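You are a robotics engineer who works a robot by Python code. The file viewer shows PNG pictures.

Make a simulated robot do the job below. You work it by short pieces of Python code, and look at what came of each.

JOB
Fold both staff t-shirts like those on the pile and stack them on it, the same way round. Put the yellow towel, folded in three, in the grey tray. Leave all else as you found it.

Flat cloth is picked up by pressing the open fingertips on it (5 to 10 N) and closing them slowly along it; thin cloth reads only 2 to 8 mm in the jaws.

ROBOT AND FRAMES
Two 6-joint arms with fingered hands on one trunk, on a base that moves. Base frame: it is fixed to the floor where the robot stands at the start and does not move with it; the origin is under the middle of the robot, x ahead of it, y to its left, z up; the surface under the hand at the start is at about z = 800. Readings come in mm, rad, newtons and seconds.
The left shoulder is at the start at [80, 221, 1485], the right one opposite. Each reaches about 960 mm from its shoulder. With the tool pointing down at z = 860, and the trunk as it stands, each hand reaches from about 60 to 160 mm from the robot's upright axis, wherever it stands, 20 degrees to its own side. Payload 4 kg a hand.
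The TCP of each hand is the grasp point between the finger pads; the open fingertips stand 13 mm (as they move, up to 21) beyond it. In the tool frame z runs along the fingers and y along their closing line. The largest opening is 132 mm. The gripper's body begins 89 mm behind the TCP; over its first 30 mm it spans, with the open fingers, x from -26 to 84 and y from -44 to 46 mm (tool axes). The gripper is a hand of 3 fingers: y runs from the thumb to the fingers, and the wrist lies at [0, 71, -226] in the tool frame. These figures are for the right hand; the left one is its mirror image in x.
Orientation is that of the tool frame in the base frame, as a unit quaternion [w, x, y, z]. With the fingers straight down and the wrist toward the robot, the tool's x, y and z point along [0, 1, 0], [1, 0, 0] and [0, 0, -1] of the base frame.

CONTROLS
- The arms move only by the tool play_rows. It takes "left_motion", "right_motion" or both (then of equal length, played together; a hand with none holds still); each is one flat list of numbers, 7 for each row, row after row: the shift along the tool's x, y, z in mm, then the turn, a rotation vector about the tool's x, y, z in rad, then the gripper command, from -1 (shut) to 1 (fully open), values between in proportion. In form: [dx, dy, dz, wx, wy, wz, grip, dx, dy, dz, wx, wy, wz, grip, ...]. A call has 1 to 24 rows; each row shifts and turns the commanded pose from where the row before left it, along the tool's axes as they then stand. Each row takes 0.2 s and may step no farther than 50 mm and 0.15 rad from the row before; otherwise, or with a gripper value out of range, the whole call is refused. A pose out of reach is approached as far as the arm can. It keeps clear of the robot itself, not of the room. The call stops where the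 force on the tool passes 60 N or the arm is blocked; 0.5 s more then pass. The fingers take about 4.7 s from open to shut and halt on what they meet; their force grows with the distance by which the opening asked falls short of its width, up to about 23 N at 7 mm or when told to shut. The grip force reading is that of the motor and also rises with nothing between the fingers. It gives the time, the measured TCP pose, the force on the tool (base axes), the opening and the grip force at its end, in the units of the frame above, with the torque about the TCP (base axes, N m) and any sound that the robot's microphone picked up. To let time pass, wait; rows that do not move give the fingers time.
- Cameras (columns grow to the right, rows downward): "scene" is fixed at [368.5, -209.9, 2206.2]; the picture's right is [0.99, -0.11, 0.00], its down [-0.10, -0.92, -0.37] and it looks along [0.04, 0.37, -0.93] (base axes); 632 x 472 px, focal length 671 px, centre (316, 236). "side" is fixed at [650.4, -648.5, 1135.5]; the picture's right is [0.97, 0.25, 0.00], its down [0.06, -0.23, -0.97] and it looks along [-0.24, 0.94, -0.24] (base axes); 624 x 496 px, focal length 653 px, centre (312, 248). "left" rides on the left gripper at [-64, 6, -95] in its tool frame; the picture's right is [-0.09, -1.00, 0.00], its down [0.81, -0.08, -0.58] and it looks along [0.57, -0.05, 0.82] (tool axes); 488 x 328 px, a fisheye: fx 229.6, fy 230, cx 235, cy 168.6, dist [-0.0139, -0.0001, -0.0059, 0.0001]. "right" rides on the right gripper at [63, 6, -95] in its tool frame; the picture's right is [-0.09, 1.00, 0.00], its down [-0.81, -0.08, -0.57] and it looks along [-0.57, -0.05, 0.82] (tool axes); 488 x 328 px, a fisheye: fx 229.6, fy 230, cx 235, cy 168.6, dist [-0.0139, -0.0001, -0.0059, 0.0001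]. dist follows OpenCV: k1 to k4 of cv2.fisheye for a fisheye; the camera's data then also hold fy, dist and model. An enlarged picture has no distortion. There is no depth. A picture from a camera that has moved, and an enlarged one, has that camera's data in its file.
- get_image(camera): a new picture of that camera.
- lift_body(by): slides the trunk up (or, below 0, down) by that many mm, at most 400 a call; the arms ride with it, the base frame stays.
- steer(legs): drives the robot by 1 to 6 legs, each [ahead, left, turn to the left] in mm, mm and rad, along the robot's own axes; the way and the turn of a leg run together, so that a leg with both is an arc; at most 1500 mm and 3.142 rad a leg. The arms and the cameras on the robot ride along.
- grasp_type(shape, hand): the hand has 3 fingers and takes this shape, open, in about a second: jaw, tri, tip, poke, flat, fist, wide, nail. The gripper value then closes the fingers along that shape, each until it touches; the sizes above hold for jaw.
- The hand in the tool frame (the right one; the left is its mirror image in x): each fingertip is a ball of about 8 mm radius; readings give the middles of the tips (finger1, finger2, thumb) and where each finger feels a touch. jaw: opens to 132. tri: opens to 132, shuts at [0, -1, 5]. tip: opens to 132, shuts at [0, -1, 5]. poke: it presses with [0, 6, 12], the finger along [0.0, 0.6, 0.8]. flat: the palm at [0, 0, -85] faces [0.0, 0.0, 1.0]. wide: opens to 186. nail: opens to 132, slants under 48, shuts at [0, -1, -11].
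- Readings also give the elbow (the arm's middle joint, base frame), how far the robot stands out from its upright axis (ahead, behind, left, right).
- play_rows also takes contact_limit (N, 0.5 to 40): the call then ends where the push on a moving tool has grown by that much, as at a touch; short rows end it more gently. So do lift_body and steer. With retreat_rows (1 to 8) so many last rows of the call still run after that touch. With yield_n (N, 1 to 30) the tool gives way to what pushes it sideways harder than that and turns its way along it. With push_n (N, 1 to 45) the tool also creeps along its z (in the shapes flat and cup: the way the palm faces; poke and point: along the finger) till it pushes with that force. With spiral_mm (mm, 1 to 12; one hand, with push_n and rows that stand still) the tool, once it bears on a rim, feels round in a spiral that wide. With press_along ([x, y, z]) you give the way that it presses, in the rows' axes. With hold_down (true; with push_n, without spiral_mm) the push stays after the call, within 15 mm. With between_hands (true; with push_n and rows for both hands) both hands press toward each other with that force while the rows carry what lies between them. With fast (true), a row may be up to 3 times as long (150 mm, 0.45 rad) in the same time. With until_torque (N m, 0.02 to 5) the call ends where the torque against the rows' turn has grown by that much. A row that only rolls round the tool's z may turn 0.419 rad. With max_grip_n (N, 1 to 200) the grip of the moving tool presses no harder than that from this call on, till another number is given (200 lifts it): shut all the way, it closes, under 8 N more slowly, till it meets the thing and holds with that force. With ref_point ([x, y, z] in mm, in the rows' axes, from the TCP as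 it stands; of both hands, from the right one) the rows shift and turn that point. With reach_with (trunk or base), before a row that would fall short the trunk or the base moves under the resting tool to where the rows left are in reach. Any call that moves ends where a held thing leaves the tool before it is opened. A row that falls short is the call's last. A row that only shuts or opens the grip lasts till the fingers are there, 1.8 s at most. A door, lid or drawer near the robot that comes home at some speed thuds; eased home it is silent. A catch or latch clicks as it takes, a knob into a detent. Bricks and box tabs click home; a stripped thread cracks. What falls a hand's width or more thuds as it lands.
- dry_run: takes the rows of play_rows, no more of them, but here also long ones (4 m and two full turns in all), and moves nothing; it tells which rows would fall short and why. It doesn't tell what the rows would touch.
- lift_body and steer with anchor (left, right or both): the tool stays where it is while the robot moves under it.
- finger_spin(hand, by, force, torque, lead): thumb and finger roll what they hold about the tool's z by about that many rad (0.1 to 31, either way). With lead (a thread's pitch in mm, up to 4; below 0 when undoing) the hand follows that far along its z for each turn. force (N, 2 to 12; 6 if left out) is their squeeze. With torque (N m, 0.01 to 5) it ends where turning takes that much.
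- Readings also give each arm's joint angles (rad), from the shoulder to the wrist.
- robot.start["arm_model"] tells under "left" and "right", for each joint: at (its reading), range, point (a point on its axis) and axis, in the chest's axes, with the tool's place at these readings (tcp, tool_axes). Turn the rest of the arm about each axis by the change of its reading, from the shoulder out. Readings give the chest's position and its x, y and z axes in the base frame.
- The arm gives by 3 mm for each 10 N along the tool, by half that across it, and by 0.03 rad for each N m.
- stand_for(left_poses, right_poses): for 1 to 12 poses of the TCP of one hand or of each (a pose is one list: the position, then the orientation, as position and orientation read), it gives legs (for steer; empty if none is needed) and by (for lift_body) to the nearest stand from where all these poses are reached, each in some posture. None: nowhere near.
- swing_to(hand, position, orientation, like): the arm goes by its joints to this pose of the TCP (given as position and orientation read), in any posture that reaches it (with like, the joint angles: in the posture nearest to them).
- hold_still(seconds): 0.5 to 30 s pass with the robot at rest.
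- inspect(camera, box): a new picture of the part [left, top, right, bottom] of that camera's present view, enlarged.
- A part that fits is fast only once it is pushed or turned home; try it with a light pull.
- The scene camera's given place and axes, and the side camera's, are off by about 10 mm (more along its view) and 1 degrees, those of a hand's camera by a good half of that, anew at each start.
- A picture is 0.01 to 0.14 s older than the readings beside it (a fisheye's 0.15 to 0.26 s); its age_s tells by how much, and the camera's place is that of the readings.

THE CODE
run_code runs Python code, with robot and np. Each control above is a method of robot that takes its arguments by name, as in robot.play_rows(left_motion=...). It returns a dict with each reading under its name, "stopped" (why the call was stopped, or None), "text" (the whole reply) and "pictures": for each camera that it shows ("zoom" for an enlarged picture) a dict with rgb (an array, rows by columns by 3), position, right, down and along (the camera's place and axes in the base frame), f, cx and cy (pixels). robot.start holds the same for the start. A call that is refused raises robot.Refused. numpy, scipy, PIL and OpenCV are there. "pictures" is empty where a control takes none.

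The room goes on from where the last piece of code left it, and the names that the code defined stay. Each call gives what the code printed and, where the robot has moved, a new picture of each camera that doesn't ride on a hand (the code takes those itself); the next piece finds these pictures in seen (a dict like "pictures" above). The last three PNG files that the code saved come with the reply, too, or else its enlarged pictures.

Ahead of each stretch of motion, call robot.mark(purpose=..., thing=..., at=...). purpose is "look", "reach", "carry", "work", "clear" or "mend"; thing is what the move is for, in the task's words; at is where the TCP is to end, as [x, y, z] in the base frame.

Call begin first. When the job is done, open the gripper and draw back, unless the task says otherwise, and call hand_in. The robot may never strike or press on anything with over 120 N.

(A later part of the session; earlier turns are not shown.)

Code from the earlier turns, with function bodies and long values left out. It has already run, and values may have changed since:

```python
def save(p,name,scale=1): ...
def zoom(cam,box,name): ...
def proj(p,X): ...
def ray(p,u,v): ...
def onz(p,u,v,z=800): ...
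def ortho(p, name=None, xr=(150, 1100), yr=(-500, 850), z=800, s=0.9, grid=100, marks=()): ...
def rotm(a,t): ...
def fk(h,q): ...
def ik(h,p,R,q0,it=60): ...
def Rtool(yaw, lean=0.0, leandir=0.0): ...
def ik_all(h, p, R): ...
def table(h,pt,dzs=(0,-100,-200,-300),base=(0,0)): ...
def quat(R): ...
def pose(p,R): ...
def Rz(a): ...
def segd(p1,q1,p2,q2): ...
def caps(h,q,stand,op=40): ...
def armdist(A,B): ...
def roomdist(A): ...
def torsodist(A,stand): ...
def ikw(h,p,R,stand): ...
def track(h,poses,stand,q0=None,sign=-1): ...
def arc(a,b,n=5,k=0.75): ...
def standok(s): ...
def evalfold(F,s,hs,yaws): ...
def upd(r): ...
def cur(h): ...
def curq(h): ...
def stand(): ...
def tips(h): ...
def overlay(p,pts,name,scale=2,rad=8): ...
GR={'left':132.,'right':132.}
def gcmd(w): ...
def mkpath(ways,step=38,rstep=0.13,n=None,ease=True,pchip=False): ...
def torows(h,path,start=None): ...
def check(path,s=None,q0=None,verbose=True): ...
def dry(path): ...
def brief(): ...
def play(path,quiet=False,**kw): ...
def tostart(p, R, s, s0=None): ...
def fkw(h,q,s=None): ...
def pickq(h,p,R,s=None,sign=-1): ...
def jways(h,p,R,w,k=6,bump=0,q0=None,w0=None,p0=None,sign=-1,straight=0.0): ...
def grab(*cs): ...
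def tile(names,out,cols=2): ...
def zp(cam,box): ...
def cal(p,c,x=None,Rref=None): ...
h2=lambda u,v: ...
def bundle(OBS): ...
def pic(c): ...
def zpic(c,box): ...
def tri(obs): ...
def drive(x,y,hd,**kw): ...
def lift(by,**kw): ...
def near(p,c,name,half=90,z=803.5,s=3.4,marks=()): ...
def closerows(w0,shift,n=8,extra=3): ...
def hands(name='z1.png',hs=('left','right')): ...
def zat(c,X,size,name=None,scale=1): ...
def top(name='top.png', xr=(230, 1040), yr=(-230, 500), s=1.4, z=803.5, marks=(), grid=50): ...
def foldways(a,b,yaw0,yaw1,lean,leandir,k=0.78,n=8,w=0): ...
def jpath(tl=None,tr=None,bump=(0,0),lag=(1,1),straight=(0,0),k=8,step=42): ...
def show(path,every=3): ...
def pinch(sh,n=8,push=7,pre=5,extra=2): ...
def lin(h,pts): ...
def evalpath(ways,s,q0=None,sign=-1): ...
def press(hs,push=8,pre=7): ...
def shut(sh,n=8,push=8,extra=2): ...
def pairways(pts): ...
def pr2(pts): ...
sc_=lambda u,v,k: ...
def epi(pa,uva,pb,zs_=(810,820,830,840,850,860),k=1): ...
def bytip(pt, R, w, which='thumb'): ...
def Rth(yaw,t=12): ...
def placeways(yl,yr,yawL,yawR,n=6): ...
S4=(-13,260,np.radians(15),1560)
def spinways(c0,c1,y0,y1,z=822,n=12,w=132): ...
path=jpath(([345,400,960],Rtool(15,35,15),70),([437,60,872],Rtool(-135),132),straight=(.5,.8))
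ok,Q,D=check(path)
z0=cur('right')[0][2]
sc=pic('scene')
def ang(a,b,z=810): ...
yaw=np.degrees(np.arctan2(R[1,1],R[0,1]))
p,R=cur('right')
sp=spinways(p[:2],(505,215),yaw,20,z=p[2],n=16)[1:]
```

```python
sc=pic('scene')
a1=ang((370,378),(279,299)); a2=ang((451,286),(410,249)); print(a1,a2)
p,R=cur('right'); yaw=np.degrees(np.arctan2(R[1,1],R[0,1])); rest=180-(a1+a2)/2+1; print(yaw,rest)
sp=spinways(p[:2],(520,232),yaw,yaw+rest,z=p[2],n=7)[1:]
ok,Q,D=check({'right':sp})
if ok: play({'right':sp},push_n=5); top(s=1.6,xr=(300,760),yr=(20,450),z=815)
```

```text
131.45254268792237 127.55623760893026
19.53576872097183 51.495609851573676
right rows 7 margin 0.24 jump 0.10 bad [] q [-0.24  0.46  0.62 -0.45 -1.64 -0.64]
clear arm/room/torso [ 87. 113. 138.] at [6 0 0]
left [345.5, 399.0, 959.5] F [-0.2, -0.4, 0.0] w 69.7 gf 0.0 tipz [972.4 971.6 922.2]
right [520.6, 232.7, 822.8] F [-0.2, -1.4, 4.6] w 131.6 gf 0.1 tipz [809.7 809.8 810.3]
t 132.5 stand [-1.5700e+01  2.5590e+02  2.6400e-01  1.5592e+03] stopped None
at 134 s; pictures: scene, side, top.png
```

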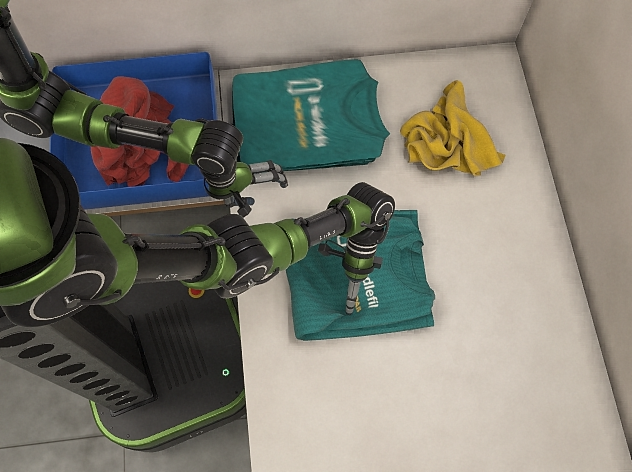

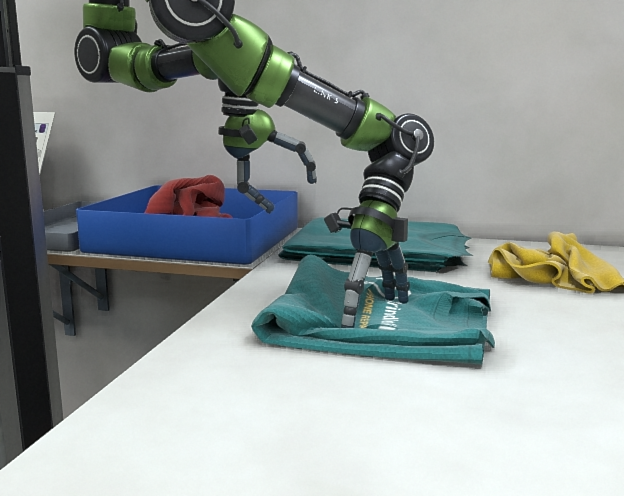

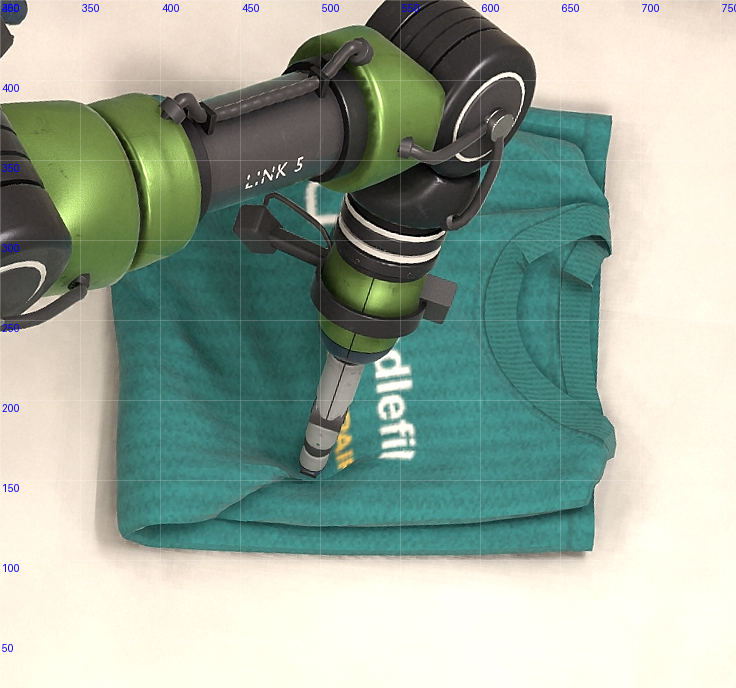

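```python
robot.mark(purpose='reach',thing='teal t-shirt, fold edge',at=[385,152,835])
p,R=cur('right')
Rp=Rtool(15,35,15)
path=mkpath({'right':[(p+[0,0,30],R,132),(p+[-25,-15,75],Rtool(58,10,30),120),([420,175,915],Rtool(32,26,20),95),([352,146,895],Rp,76)],
             'left':[([346,398,958],Rp,70),([346,392,950],Rp,72),([346,365,925],Rp,74),([348,338,895],Rp,76)]},step=38)
ok,Q,D=check(path)
if ok and D[0]>15: play(path); top(s=1.8,xr=(300,740),yr=(50,440),z=820); hands(); zat('side',[520,240,820],440,'z2.png',1.6)
```

```text
left rows 12 margin 0.26 jump 0.05 bad [] q [-0.81 -0.14  1.63  0.07 -1.56  0.81]
right rows 12 margin 0.07 jump 0.22 bad [] q [-0.11 -0.52  1.92  0.01 -1.49  0.11]
clear arm/room/torso [ 29. 129.  69.] at [ 9  0 11]
left [347.6, 337.3, 895.6] F [-0.1, 0.1, 0.5] w 74.8 gf 0.0 tipz [910.3 909.8 857.9]
right [351.1, 145.0, 895.4] F [1.2, -1.5, -0.9] w 75.7 gf 0.0 tipz [909.6 909.6 857.4]
t 136.6 stand [-1.5700e+01  2.5590e+02  2.6400e-01  1.5592e+03] stopped None
at 137 s; pictures: scene, side, top.png, z1.png, z2.png
```

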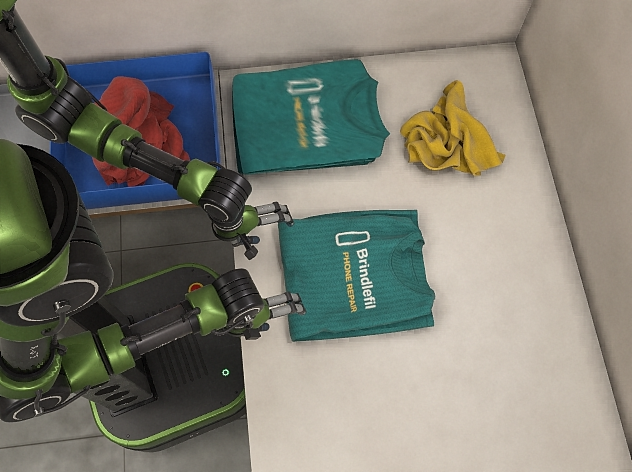

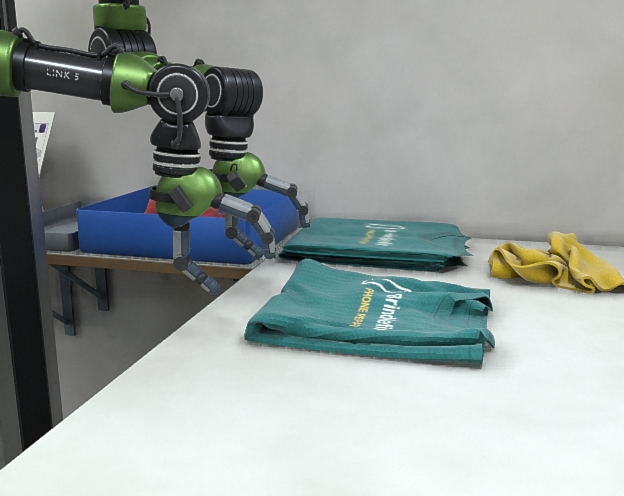

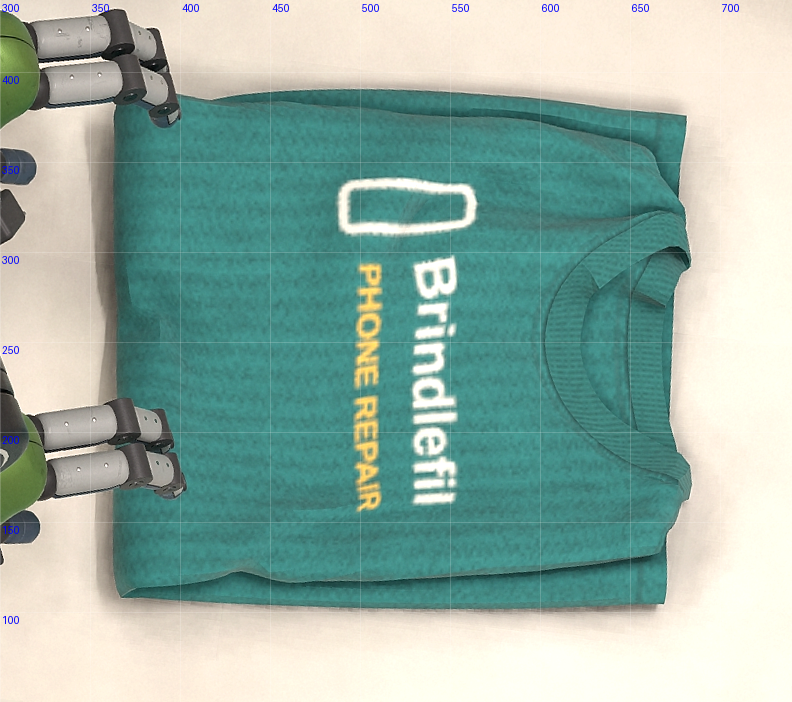

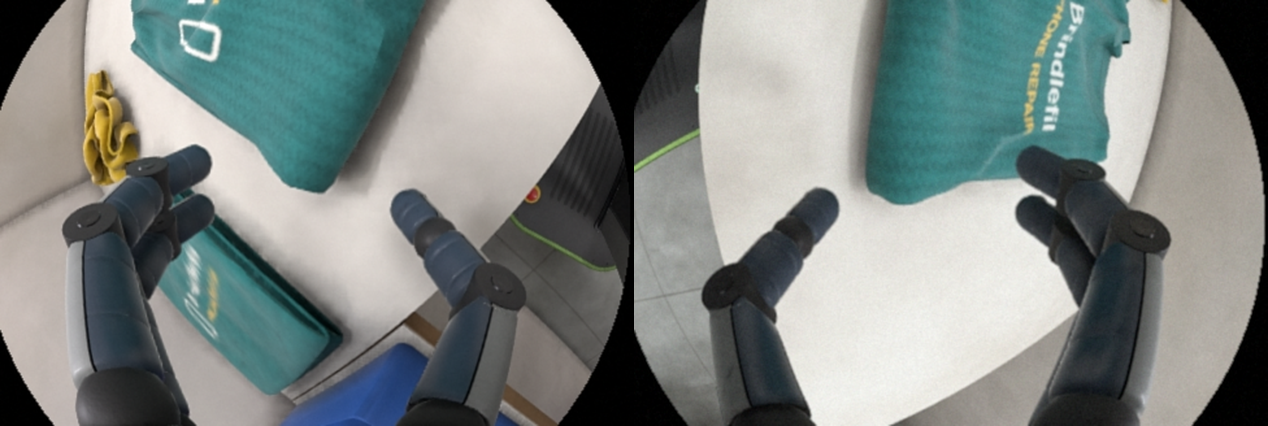

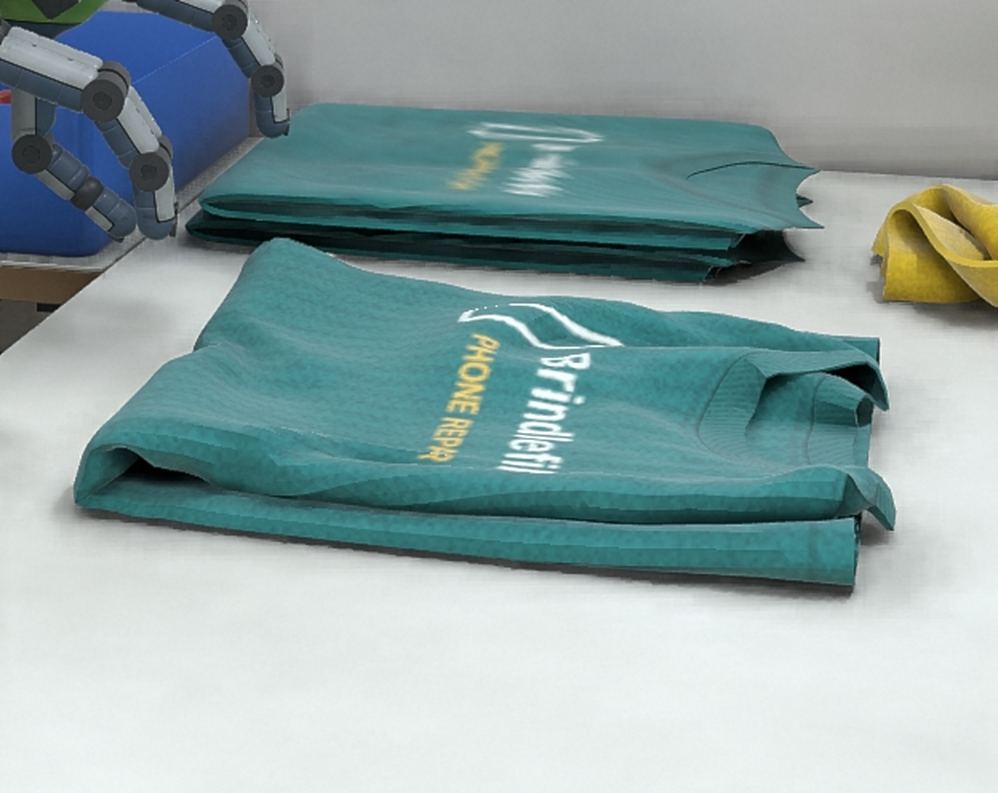

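```python
Rg=Rtool(15,32,15)
def scoop(x0,x1,y,R,w0,w1=10,n=10,zt=802):
    out=[]
    for t in np.linspace(0,1,n+1):
        w=w0+(w1-w0)*t**1.15; out.append(bytip([x0+(x1-x0)*min(1,t*1.35),y,zt],R,w))
    return out
sl,sr=scoop(352,384,343,Rg,76),scoop(352,384,149,Rg,76)
path=mkpath({'left':[bytip([340,340,826],Rg,76),sl[0]],'right':[bytip([340,146,826],Rg,76),sr[0]]},step=20); check(path); play(path)
path={'left':sl[1:]+[(sl[-1][0],Rg,0)]*2,'right':sr[1:]+[(sr[-1][0],Rg,0)]*2}; check(path)
robot.mark(purpose='work',thing='teal t-shirt, grip the fold edge',at=[float(v) for v in sl[-1][0]])
play(path); hands(); zat('side',[400,200,820],260,'z2.png',1.6)
```

```text
left rows 6 margin 0.45 jump 0.07 bad [] q [-0.7   0.    1.33  0.09 -1.44  0.68]
right rows 6 margin 0.50 jump 0.06 bad [] q [-0.09 -0.35  1.65  0.01 -1.45  0.09]
clear arm/room/torso [ 33. 108.  70.] at [0 5 0]
left [389.0, 351.9, 838.6] F [0.2, -0.5, -0.1] w 74.8 gf 0.0 tipz [851.2 850.5 802.9]
right [388.3, 158.4, 839.0] F [-0.7, -2.0, 3.5] w 75.5 gf 0.1 tipz [851.5 851.5 802.6]
t 138.4 stand [-1.5700e+01  2.5590e+02  2.6400e-01  1.5592e+03] stopped None
left rows 12 margin 0.57 jump 0.02 bad [] q [-0.71  0.04  1.23  0.1  -1.38  0.68]
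right rows 12 margin 0.56 jump 0.02 bad [] q [-0.06 -0.32  1.58  0.01 -1.4   0.06]
clear arm/room/torso [36. 90. 90.] at [6 9 0]
left [393.5, 345.7, 821.2] F [1.0, 0.0, 1.4] w 17.0 gf 22.9 tipz [816.7 816.9 808.6]
right [393.4, 152.1, 820.8] F [1.0, -0.5, 1.7] w 16.2 gf 23.4 tipz [816.8 816.9 807.8]
t 141.4 stand [-1.5700e+01  2.5590e+02  2.6400e-01  1.5592e+03] stopped None
at 142 s; pictures: scene, side, z1.png, z2.png
```

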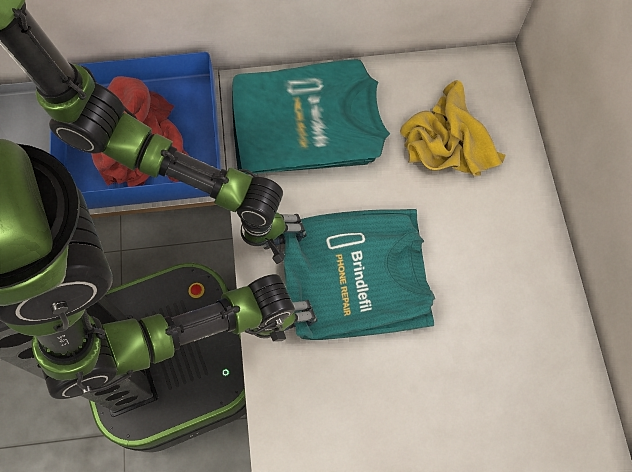

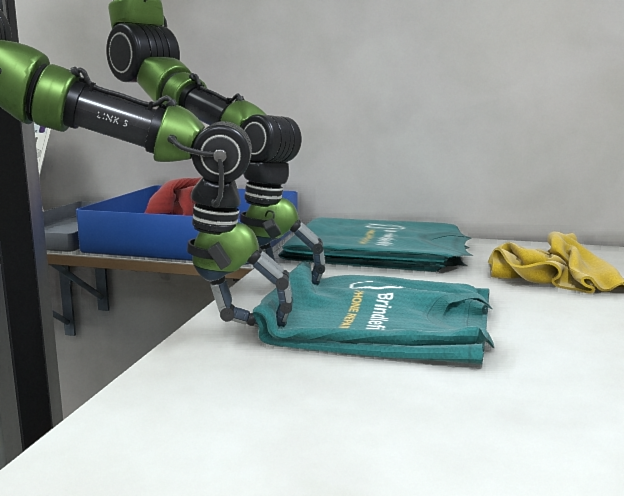

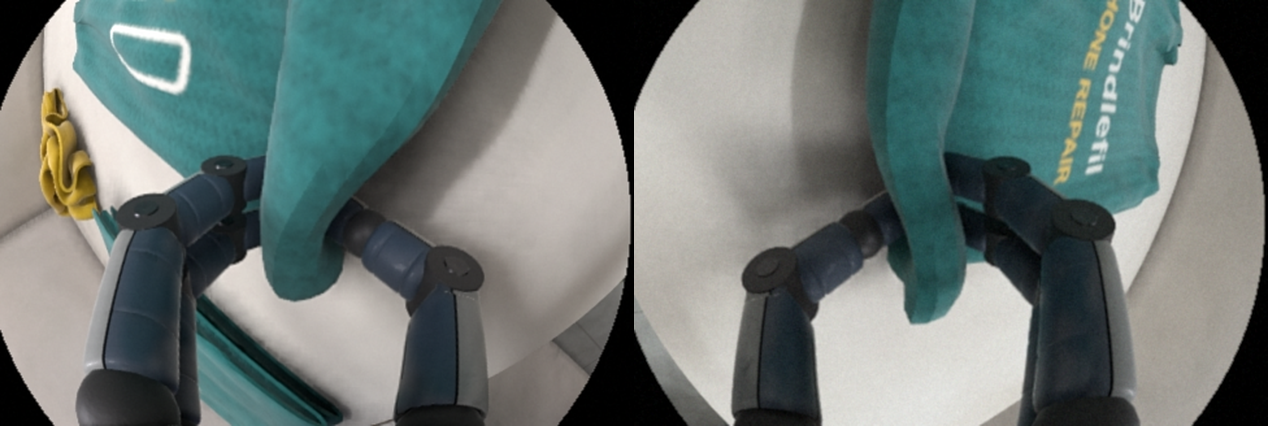

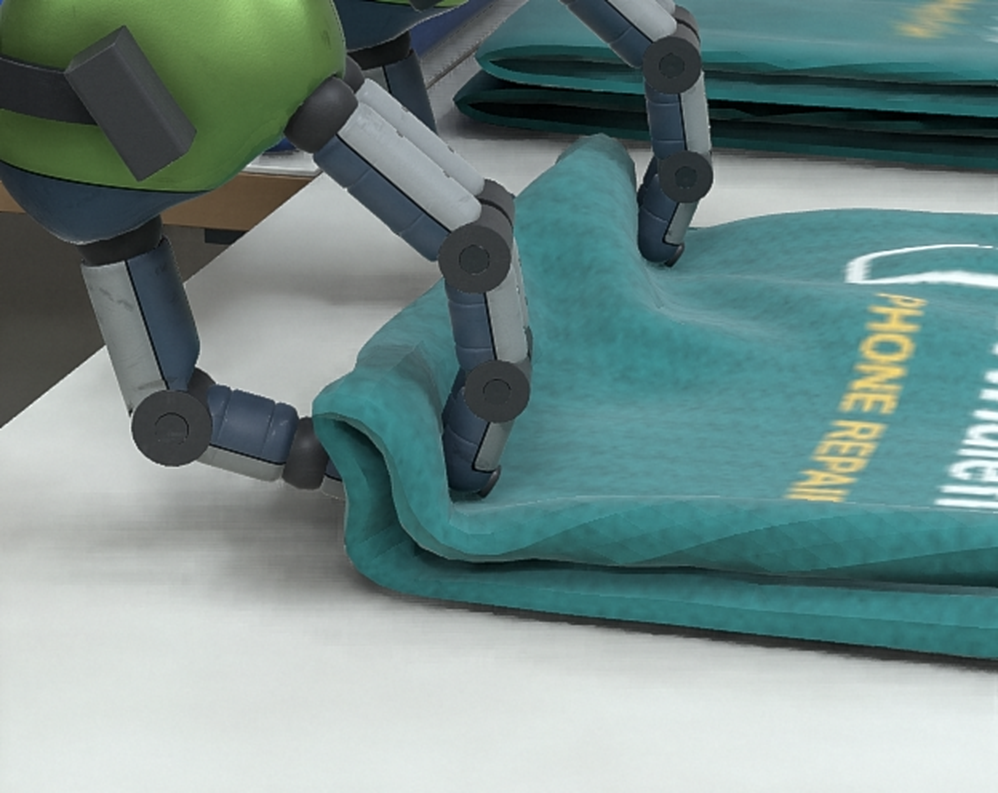

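```python
GR.update(left=0,right=0)
def carryways(pts,yaw=15,half=97):
    return {'left':[([x,y+half,z],Rtool(yaw,l,yaw),0) for x,y,z,l in pts],'right':[([x,y-half,z],Rtool(yaw,l,yaw),0) for x,y,z,l in pts]}
path=mkpath(carryways([(402,249,860,33),(440,250,950,38),(510,254,1050,46),(585,275,1135,53),(622,380,1175,56),(632,540,1178,56),(634,652,1170,56)]),step=34)
ok,Q,D=check(path); dry(path)
if ok and D[1]>8:
    robot.mark(purpose='carry',thing='teal t-shirt, onto the pile',at=[330,749,850])
    play(path); zat('side',[600,650,1000],620,'z2.png',1.6); hands()
```

```text
left rows 25 margin 0.17 jump 0.10 bad [] q [ 0.16  0.49  1.51  0.05 -1.72 -0.15]
right rows 25 margin 0.09 jump 0.11 bad [] q [-0.62  0.63  1.27 -0.16 -1.67  0.58]
clear arm/room/torso [35. 34. 81.] at [24 24  3]
dry: every row is in reach
left [631.5, 750.2, 1168.3] F [0.3, -1.3, -0.5] w 15.7 gf 23.0 tipz [1167.9 1168.3 1152.7]
right [633.8, 555.6, 1169.6] F [1.2, -2.0, -1.6] w 15.3 gf 22.9 tipz [1169.4 1169.8 1154.9]
t 149.2 stand [-1.5700e+01  2.5590e+02  2.6400e-01  1.5591e+03] stopped None
at 150 s; pictures: scene, side, z2.png, z1.png
```

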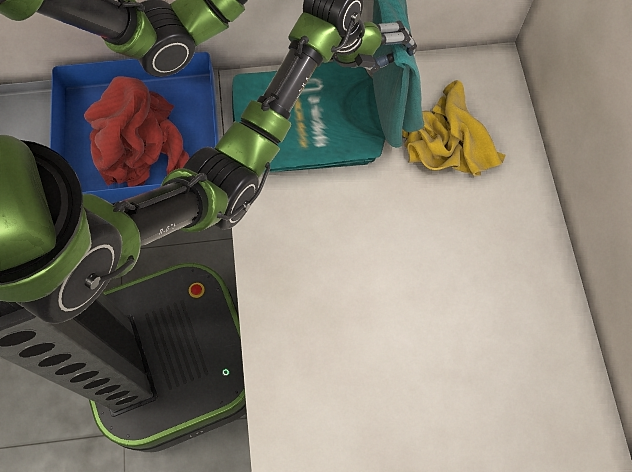

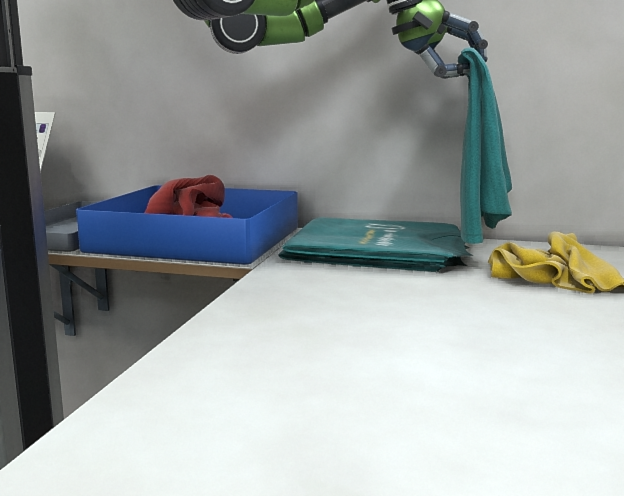

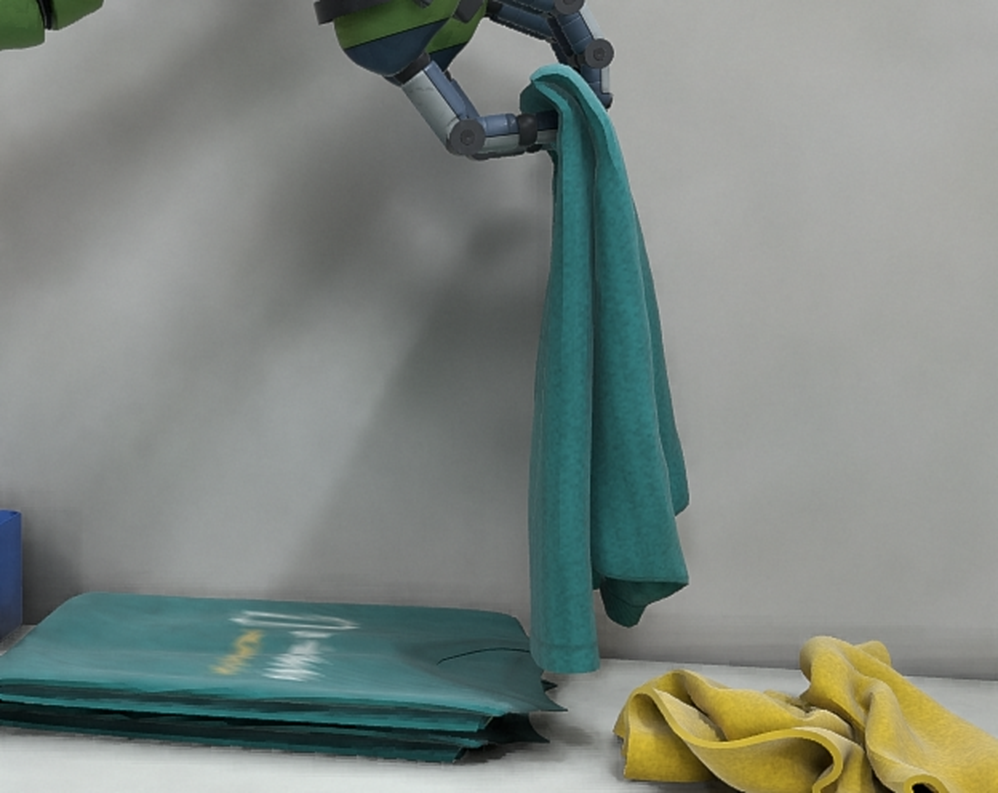

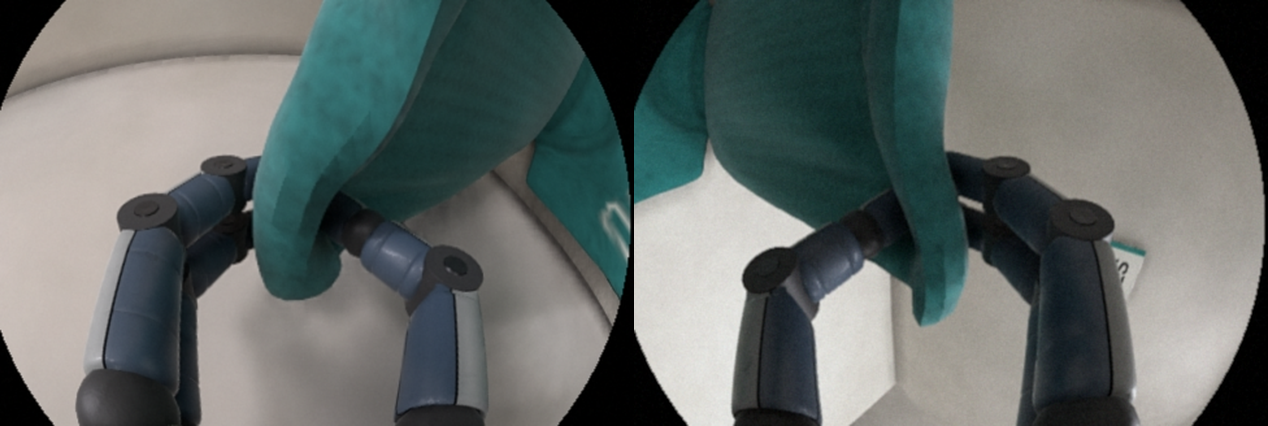

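```python
z=zpic('right',[330,160,450,260]); save(z,'z1.png',1.5)
sd=pic('side')
for uv in [(466,242),(483,242),(492,228),(511,216)]:
    d=ray(sd,*uv); print(np.round(sd['position']+d*(520-sd['position'][1])/d[1]))
zat('scene',[660,650,950],420,'z2.png',1.6);
```

```text
[639. 520. 859.]
[669. 520. 861.]
[682. 520. 887.]
[713. 520. 911.]
at 151 s; pictures: z1.png, z2.png
```

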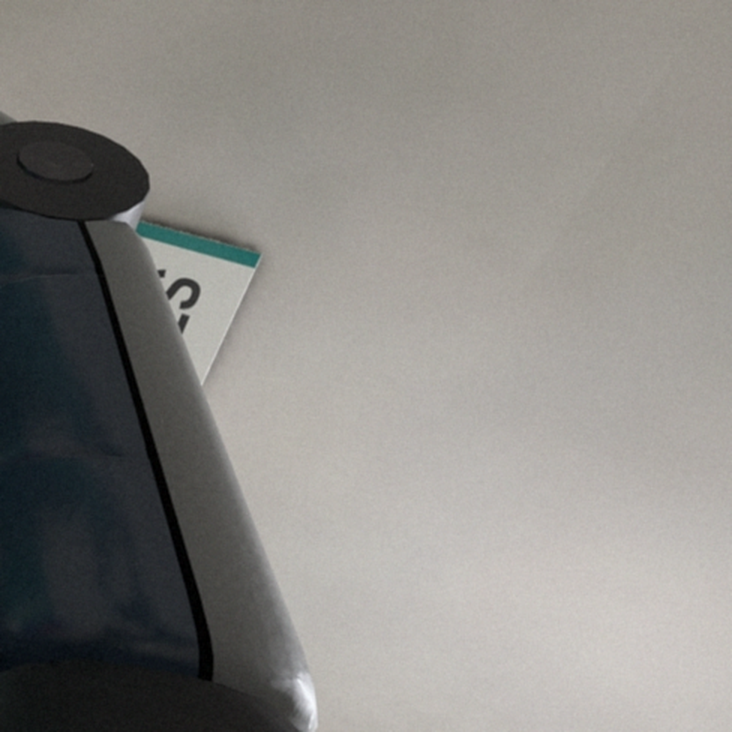

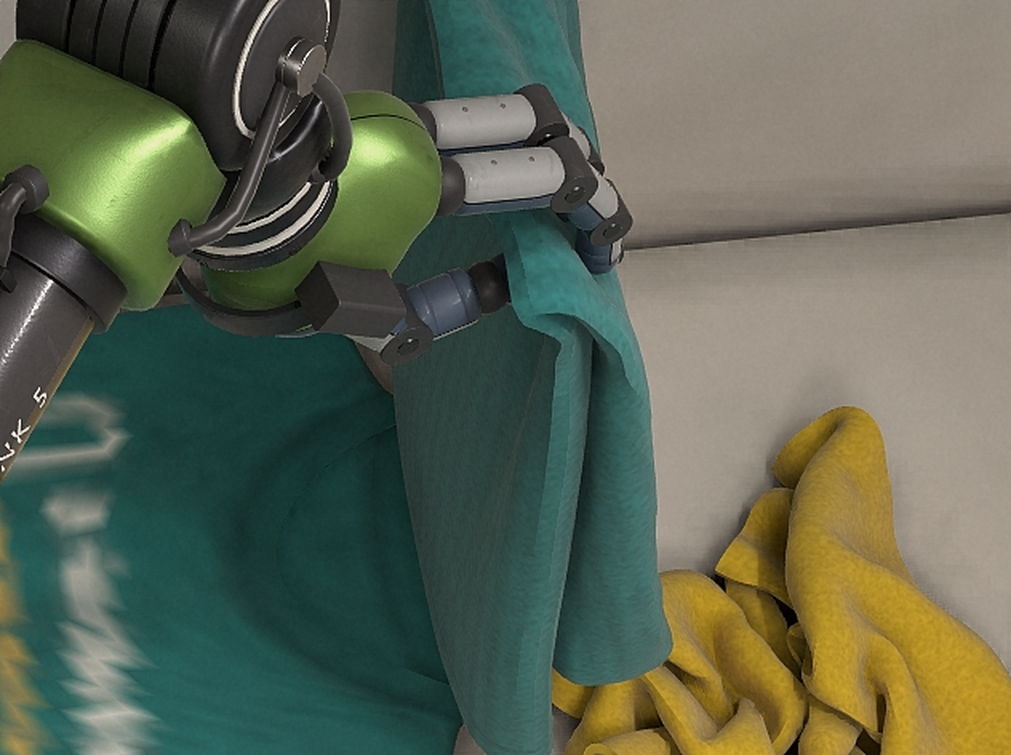

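```python
sc=pic('scene'); print([np.round(onz(sc,*uv,887)) for uv in [(221,185),(209,52),(52,68),(55,200)]])
path=mkpath(carryways([(622,653,1140,55),(590,653,1118,54),(520,653,1092,50),(440,653,1040,44),(375,653,965,38),(346,653,895,33),(338,653,850,31)]),step=30)
ok,Q,D=check(path); dry(path)
if ok and D[1]>8:
    play(path); zat('side',[450,650,860],520,'z2.png',1.6); hands(); top(s=1.6,xr=(200,740),yr=(470,830),z=845)
```

```text
[array([250., 458., 887.]), array([247., 813., 887.]), array([-123.,  812.,  887.]), array([-110.,  465.,  887.])]
left rows 17 margin 0.21 jump 0.09 bad [] q [ 0.45  0.02  1.34 -0.07 -1.51 -0.45]
right rows 17 margin 0.28 jump 0.14 bad [] q [-0.97  0.47  0.72  0.14 -1.28  0.93]
clear arm/room/torso [ 31.  13. 161.] at [13 16 12]
dry: every row is in reach
left [336.8, 749.6, 855.1] F [-1.1, 0.8, 9.7] w 15.5 gf 23.4 tipz [850.4 850.8 842.2]
right [335.9, 556.4, 854.4] F [0.4, -0.3, 5.1] w 13.3 gf 23.3 tipz [849.5 849.6 840.6]
t 154.9 stand [-1.5800e+01  2.5600e+02  2.6400e-01  1.5595e+03] stopped None
at 157 s; pictures: scene, side, z2.png, z1.png, top.png
```

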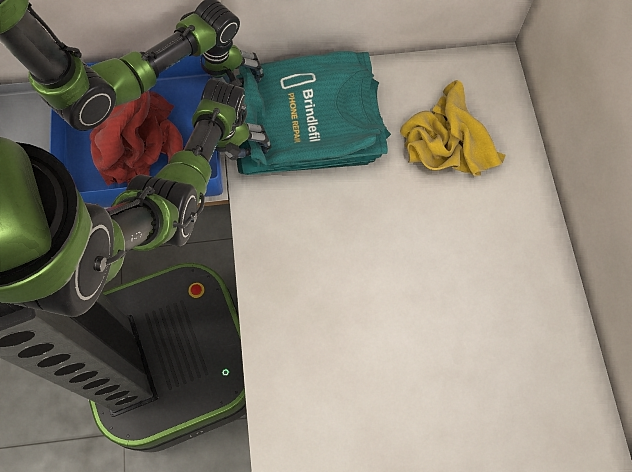

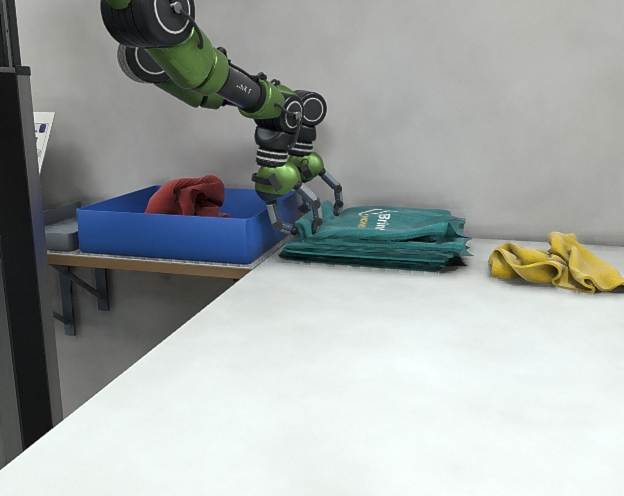

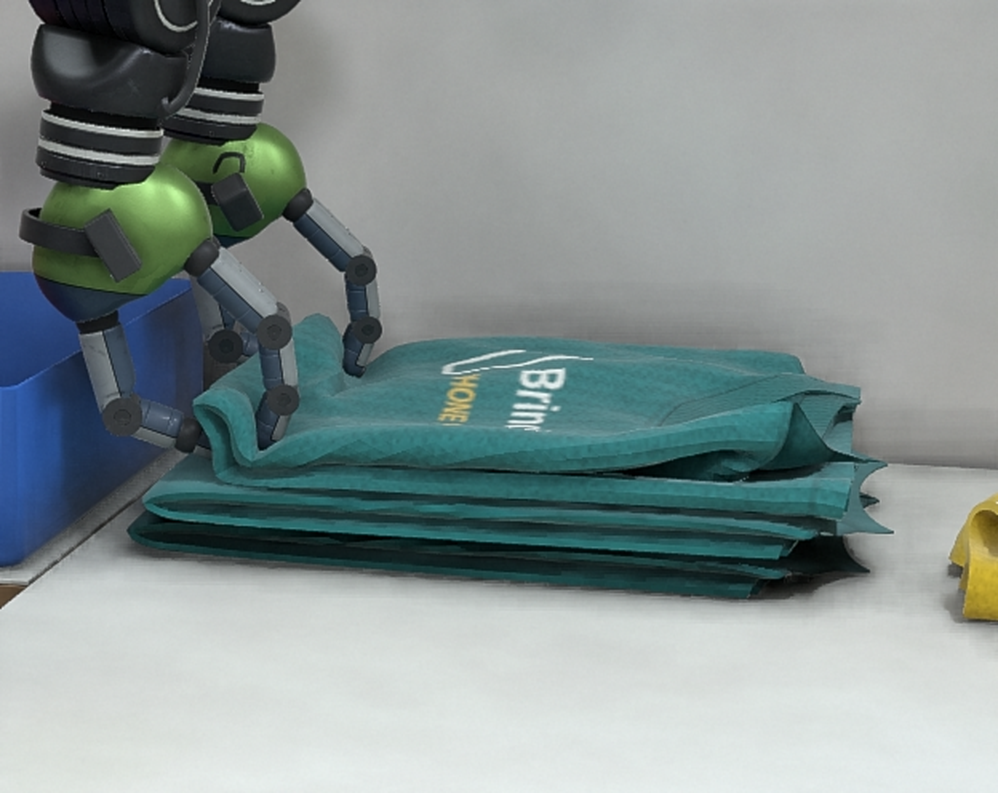

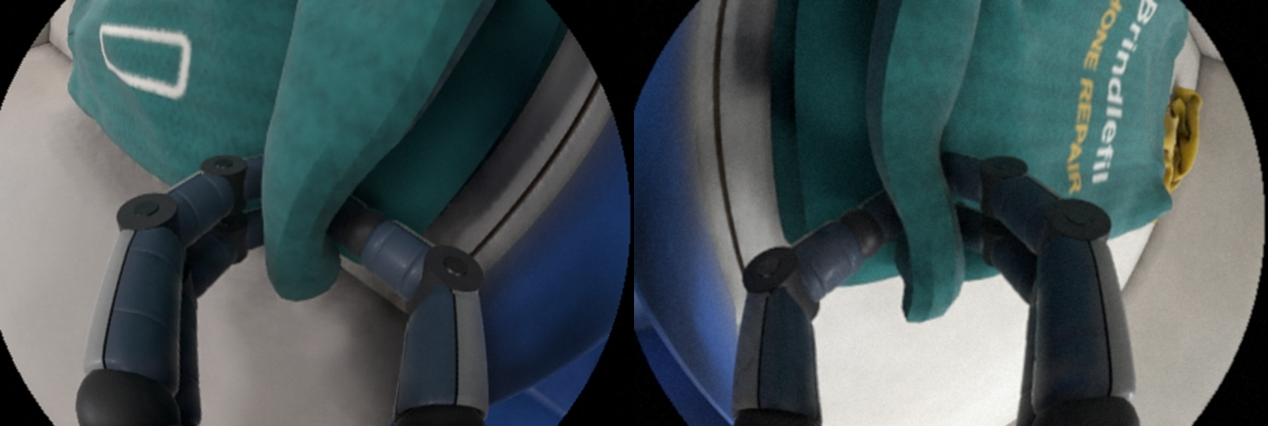

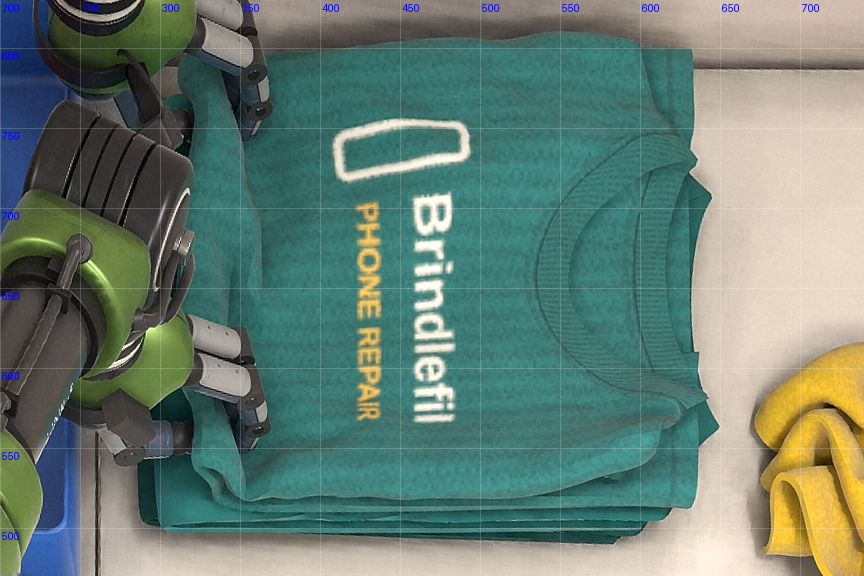

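```python
robot.mark(purpose='clear',thing='teal t-shirt',at=[345,752,930])
tl,tr=tips('left')[2],tips('right')[2]; print(tl,tr)
seq=[(0,2,31,8),(-1,3,30,20),(-3,4,29,31),(-7,5,26,42),(-12,5,22,53),(-19,6,18,64),(-26,7,14,75),(-30,9,12,82)]
path={h:[bytip([t[0]+dx,t[1]+dx*.2,840+dz],Rtool(15,l,15),w) for dx,dz,l,w in seq] for h,t in(('left',tl),('right',tr))}
ok,Q,D=check(path)
if ok: play(path); zat('side',[380,600,860],330,'z2.png',1.6); hands()
```

```text
[328.43385195 746.71533825 850.17899468] [328.78020116 554.64952788 848.55326485]
left rows 8 margin 0.16 jump 0.06 bad [] q [ 0.37  0.23  1.16 -0.18 -1.85 -0.38]
right rows 8 margin 0.36 jump 0.18 bad [7] q [-0.86  0.7   0.39  0.34 -1.41  0.75]
clear arm/room/torso [ 33. -11. 162.] at [0 7 0]
at 157 s; pictures: none, as the robot has not moved
```

```python
seq=[(0,2,31,8),(-1,3,30,20),(-3,4,29,31),(-7,5,27,42),(-12,5,24,53),(-18,6,21,64),(-24,7,18,75),(-28,9,16,82)]
path={'left':[bytip([tl[0]+dx,tl[1]+dx*.15,840+dz],Rtool(15+dx*.45,l,15+dx*.45),w) for dx,dz,l,w in seq],
      'right':[bytip([tr[0]+dx,tr[1]+dx*.6,840+dz],Rtool(15+dx*.2,l,15+dx*.2),w) for dx,dz,l,w in seq]}
ok,Q,D=check(path)
if ok and D.min()>5: play(path); zat('side',[380,600,860],330,'z2.png',1.6); hands()
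```

```text
left rows 8 margin 0.23 jump 0.04 bad [] q [ 0.36  0.17  1.26 -0.23 -1.78 -0.59]
right rows 8 margin 0.51 jump 0.04 bad [] q [-0.85  0.54  0.69  0.34 -1.5   0.88]
clear arm/room/torso [ 33.   1. 162.] at [0 5 0]
at 157 s; pictures: none, as the robot has not moved
```

```python
def caps(h,q,stand,op=40):
    bx,by,hd,cz=stand; Rb=Rz(hd); c=np.array([bx,by,cz])+Rb@np.array([2.6,1.5,0])
    p,R,pts,axs=fk(h,q); pts=pts@Rb.T+c; p=Rb@p+c; R=Rb@R; axs=axs@Rb.T
    sx=1 if h=='right' else -1
    T=lambda v:p+R@np.array(v,float)
    return [(pts[1],pts[2],58),(pts[2],pts[4],44),(pts[4]-axs[4]*14,pts[4]+axs[4]*14,42),(pts[4],T([0,0,-128]),45),
            (T([0,30,-90]),T([0,op/2+8,0]),20),(T([0,-25,-90]),T([0,-op/2-8,0]),14),(T([66*sx,6,-100]),T([30*sx,6,-120]),20)]
ok,Q,D=check(path)
if ok and D.min()>5: play(path); zat('side',[380,600,860],330,'z2.png',1.6); hands()
```

```text
left rows 8 margin 0.23 jump 0.04 bad [] q [ 0.36  0.17  1.26 -0.23 -1.78 -0.59]
right rows 8 margin 0.51 jump 0.04 bad [] q [-0.85  0.54  0.69  0.34 -1.5   0.88]
clear arm/room/torso [ 32.  16. 166.] at [7 5 0]
left [348.6, 743.5, 870.2] F [0.0, -0.5, -0.7] w 81.8 gf 0.1 tipz [869.1 870.9 844.1]
right [348.2, 545.0, 872.3] F [0.0, 0.1, -0.3] w 82.3 gf 0.2 tipz [872.6 872.5 847.1]
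t 162.8 stand [-1.5700e+01  2.5590e+02  2.6400e-01  1.5591e+03] stopped None
at 163 s; pictures: scene, side, z2.png, z1.png
```

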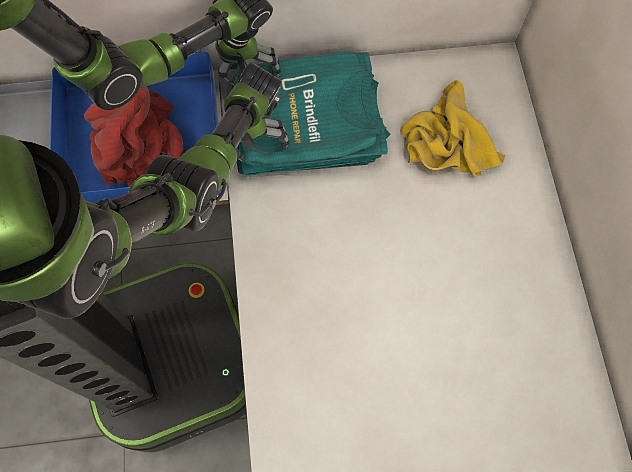

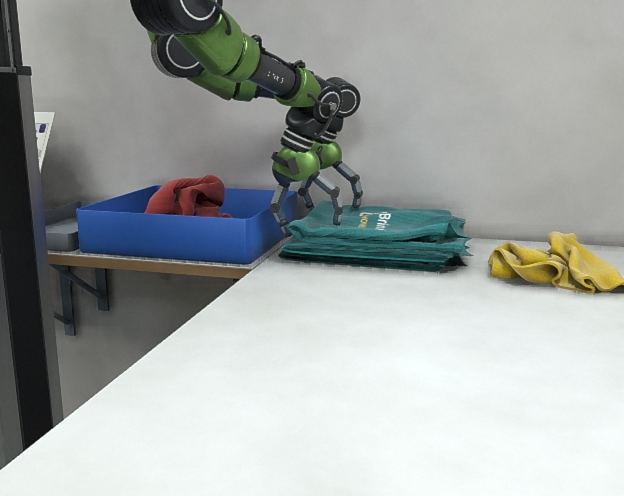

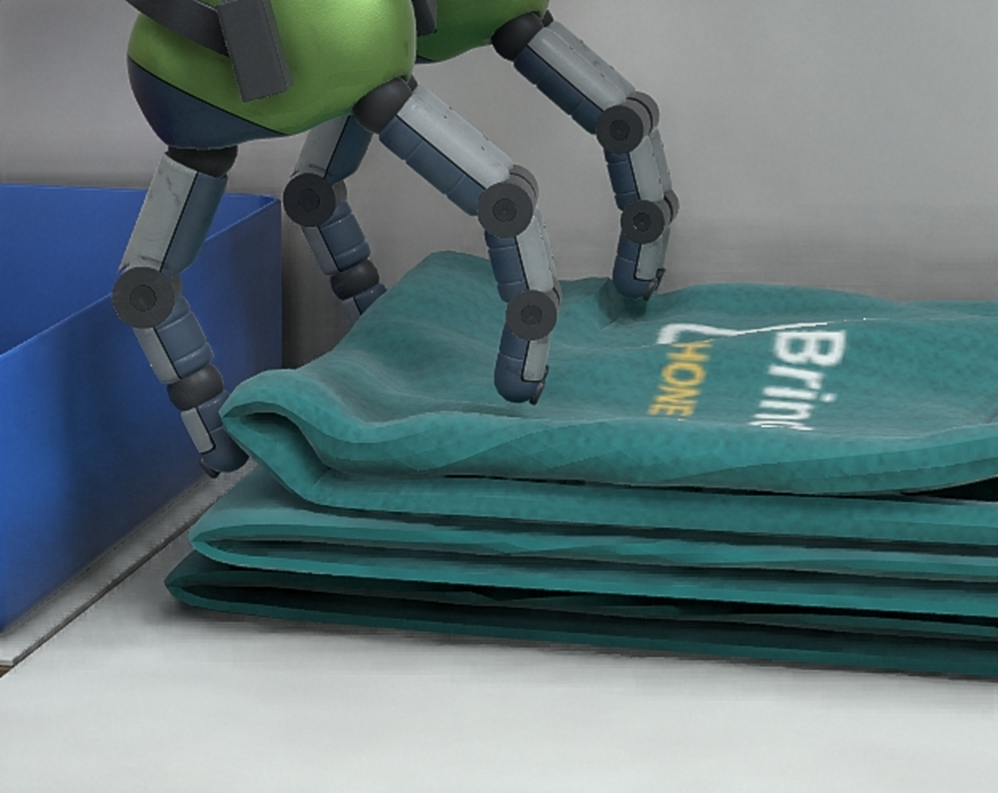

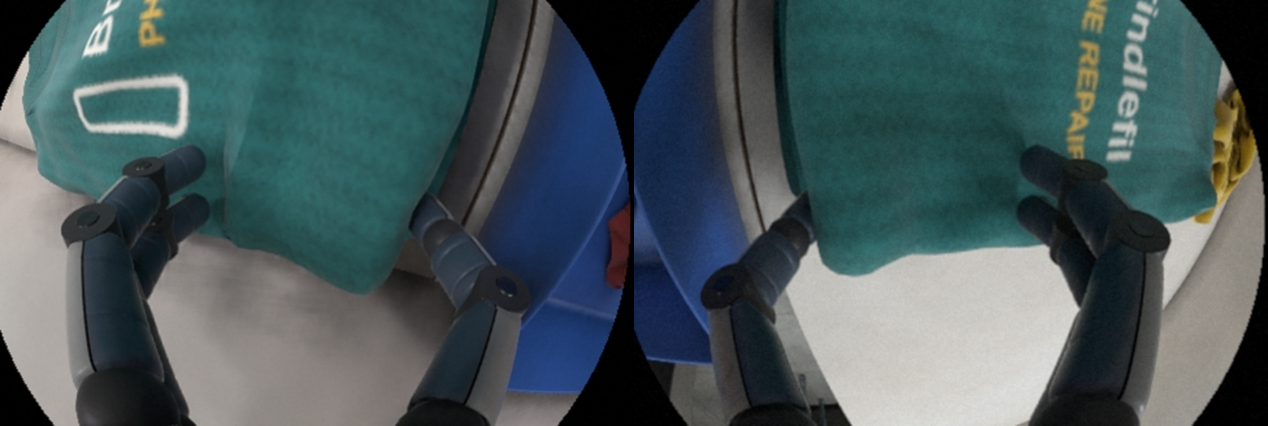

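```python
(pL,RL),(pR,RR)=cur('left'),cur('right')
path=mkpath({'left':[(pL+[-8,0,7],RL,86),(pL+[-18,-1,22],RL,88),(pL+[-24,-8,60],Rtool(3,22,3),80),(pL+[-15,-25,120],Rtool(3,32,3),70)],
             'right':[(pR+[-8,-1,7],RR,86),(pR+[-18,-4,22],RR,88),(pR+[-22,-40,55],Rtool(10,20,10),80),(pR+[0,-170,105],Rtool(10,30,10),70)]},step=30,pchip=True)
ok,Q,D=check(path)
if ok and D.min()>5: play(path); zat('side',[460,600,860],480,'z2.png',1.6); zat('scene',[70,640,860],400,'z1.png',1.9); zat('side',[70,640,880],330,'z3.png',1.6)
```

```text
left rows 9 margin 0.09 jump 0.14 bad [] q [ 0.43 -0.07  1.86 -0.09 -1.9  -0.66]
right rows 9 margin 0.14 jump 0.23 bad [] q [-0.77 -0.08  1.83  0.14 -1.87  0.89]
clear arm/room/torso [ 33.  17. 146.] at [0 0 8]
left [334.1, 718.6, 990.1] F [-0.1, -0.2, 0.0] w 69.8 gf 0.0 tipz [1000.4 1001.   955.4]
right [348.9, 374.2, 977.3] F [0.6, -0.4, -0.8] w 69.2 gf 0.1 tipz [986.6 986.1 943.9]
t 165.2 stand [-1.5700e+01  2.5590e+02  2.6400e-01  1.5592e+03] stopped None
at 165 s; pictures: scene, side, z2.png, z1.png, z3.png
```

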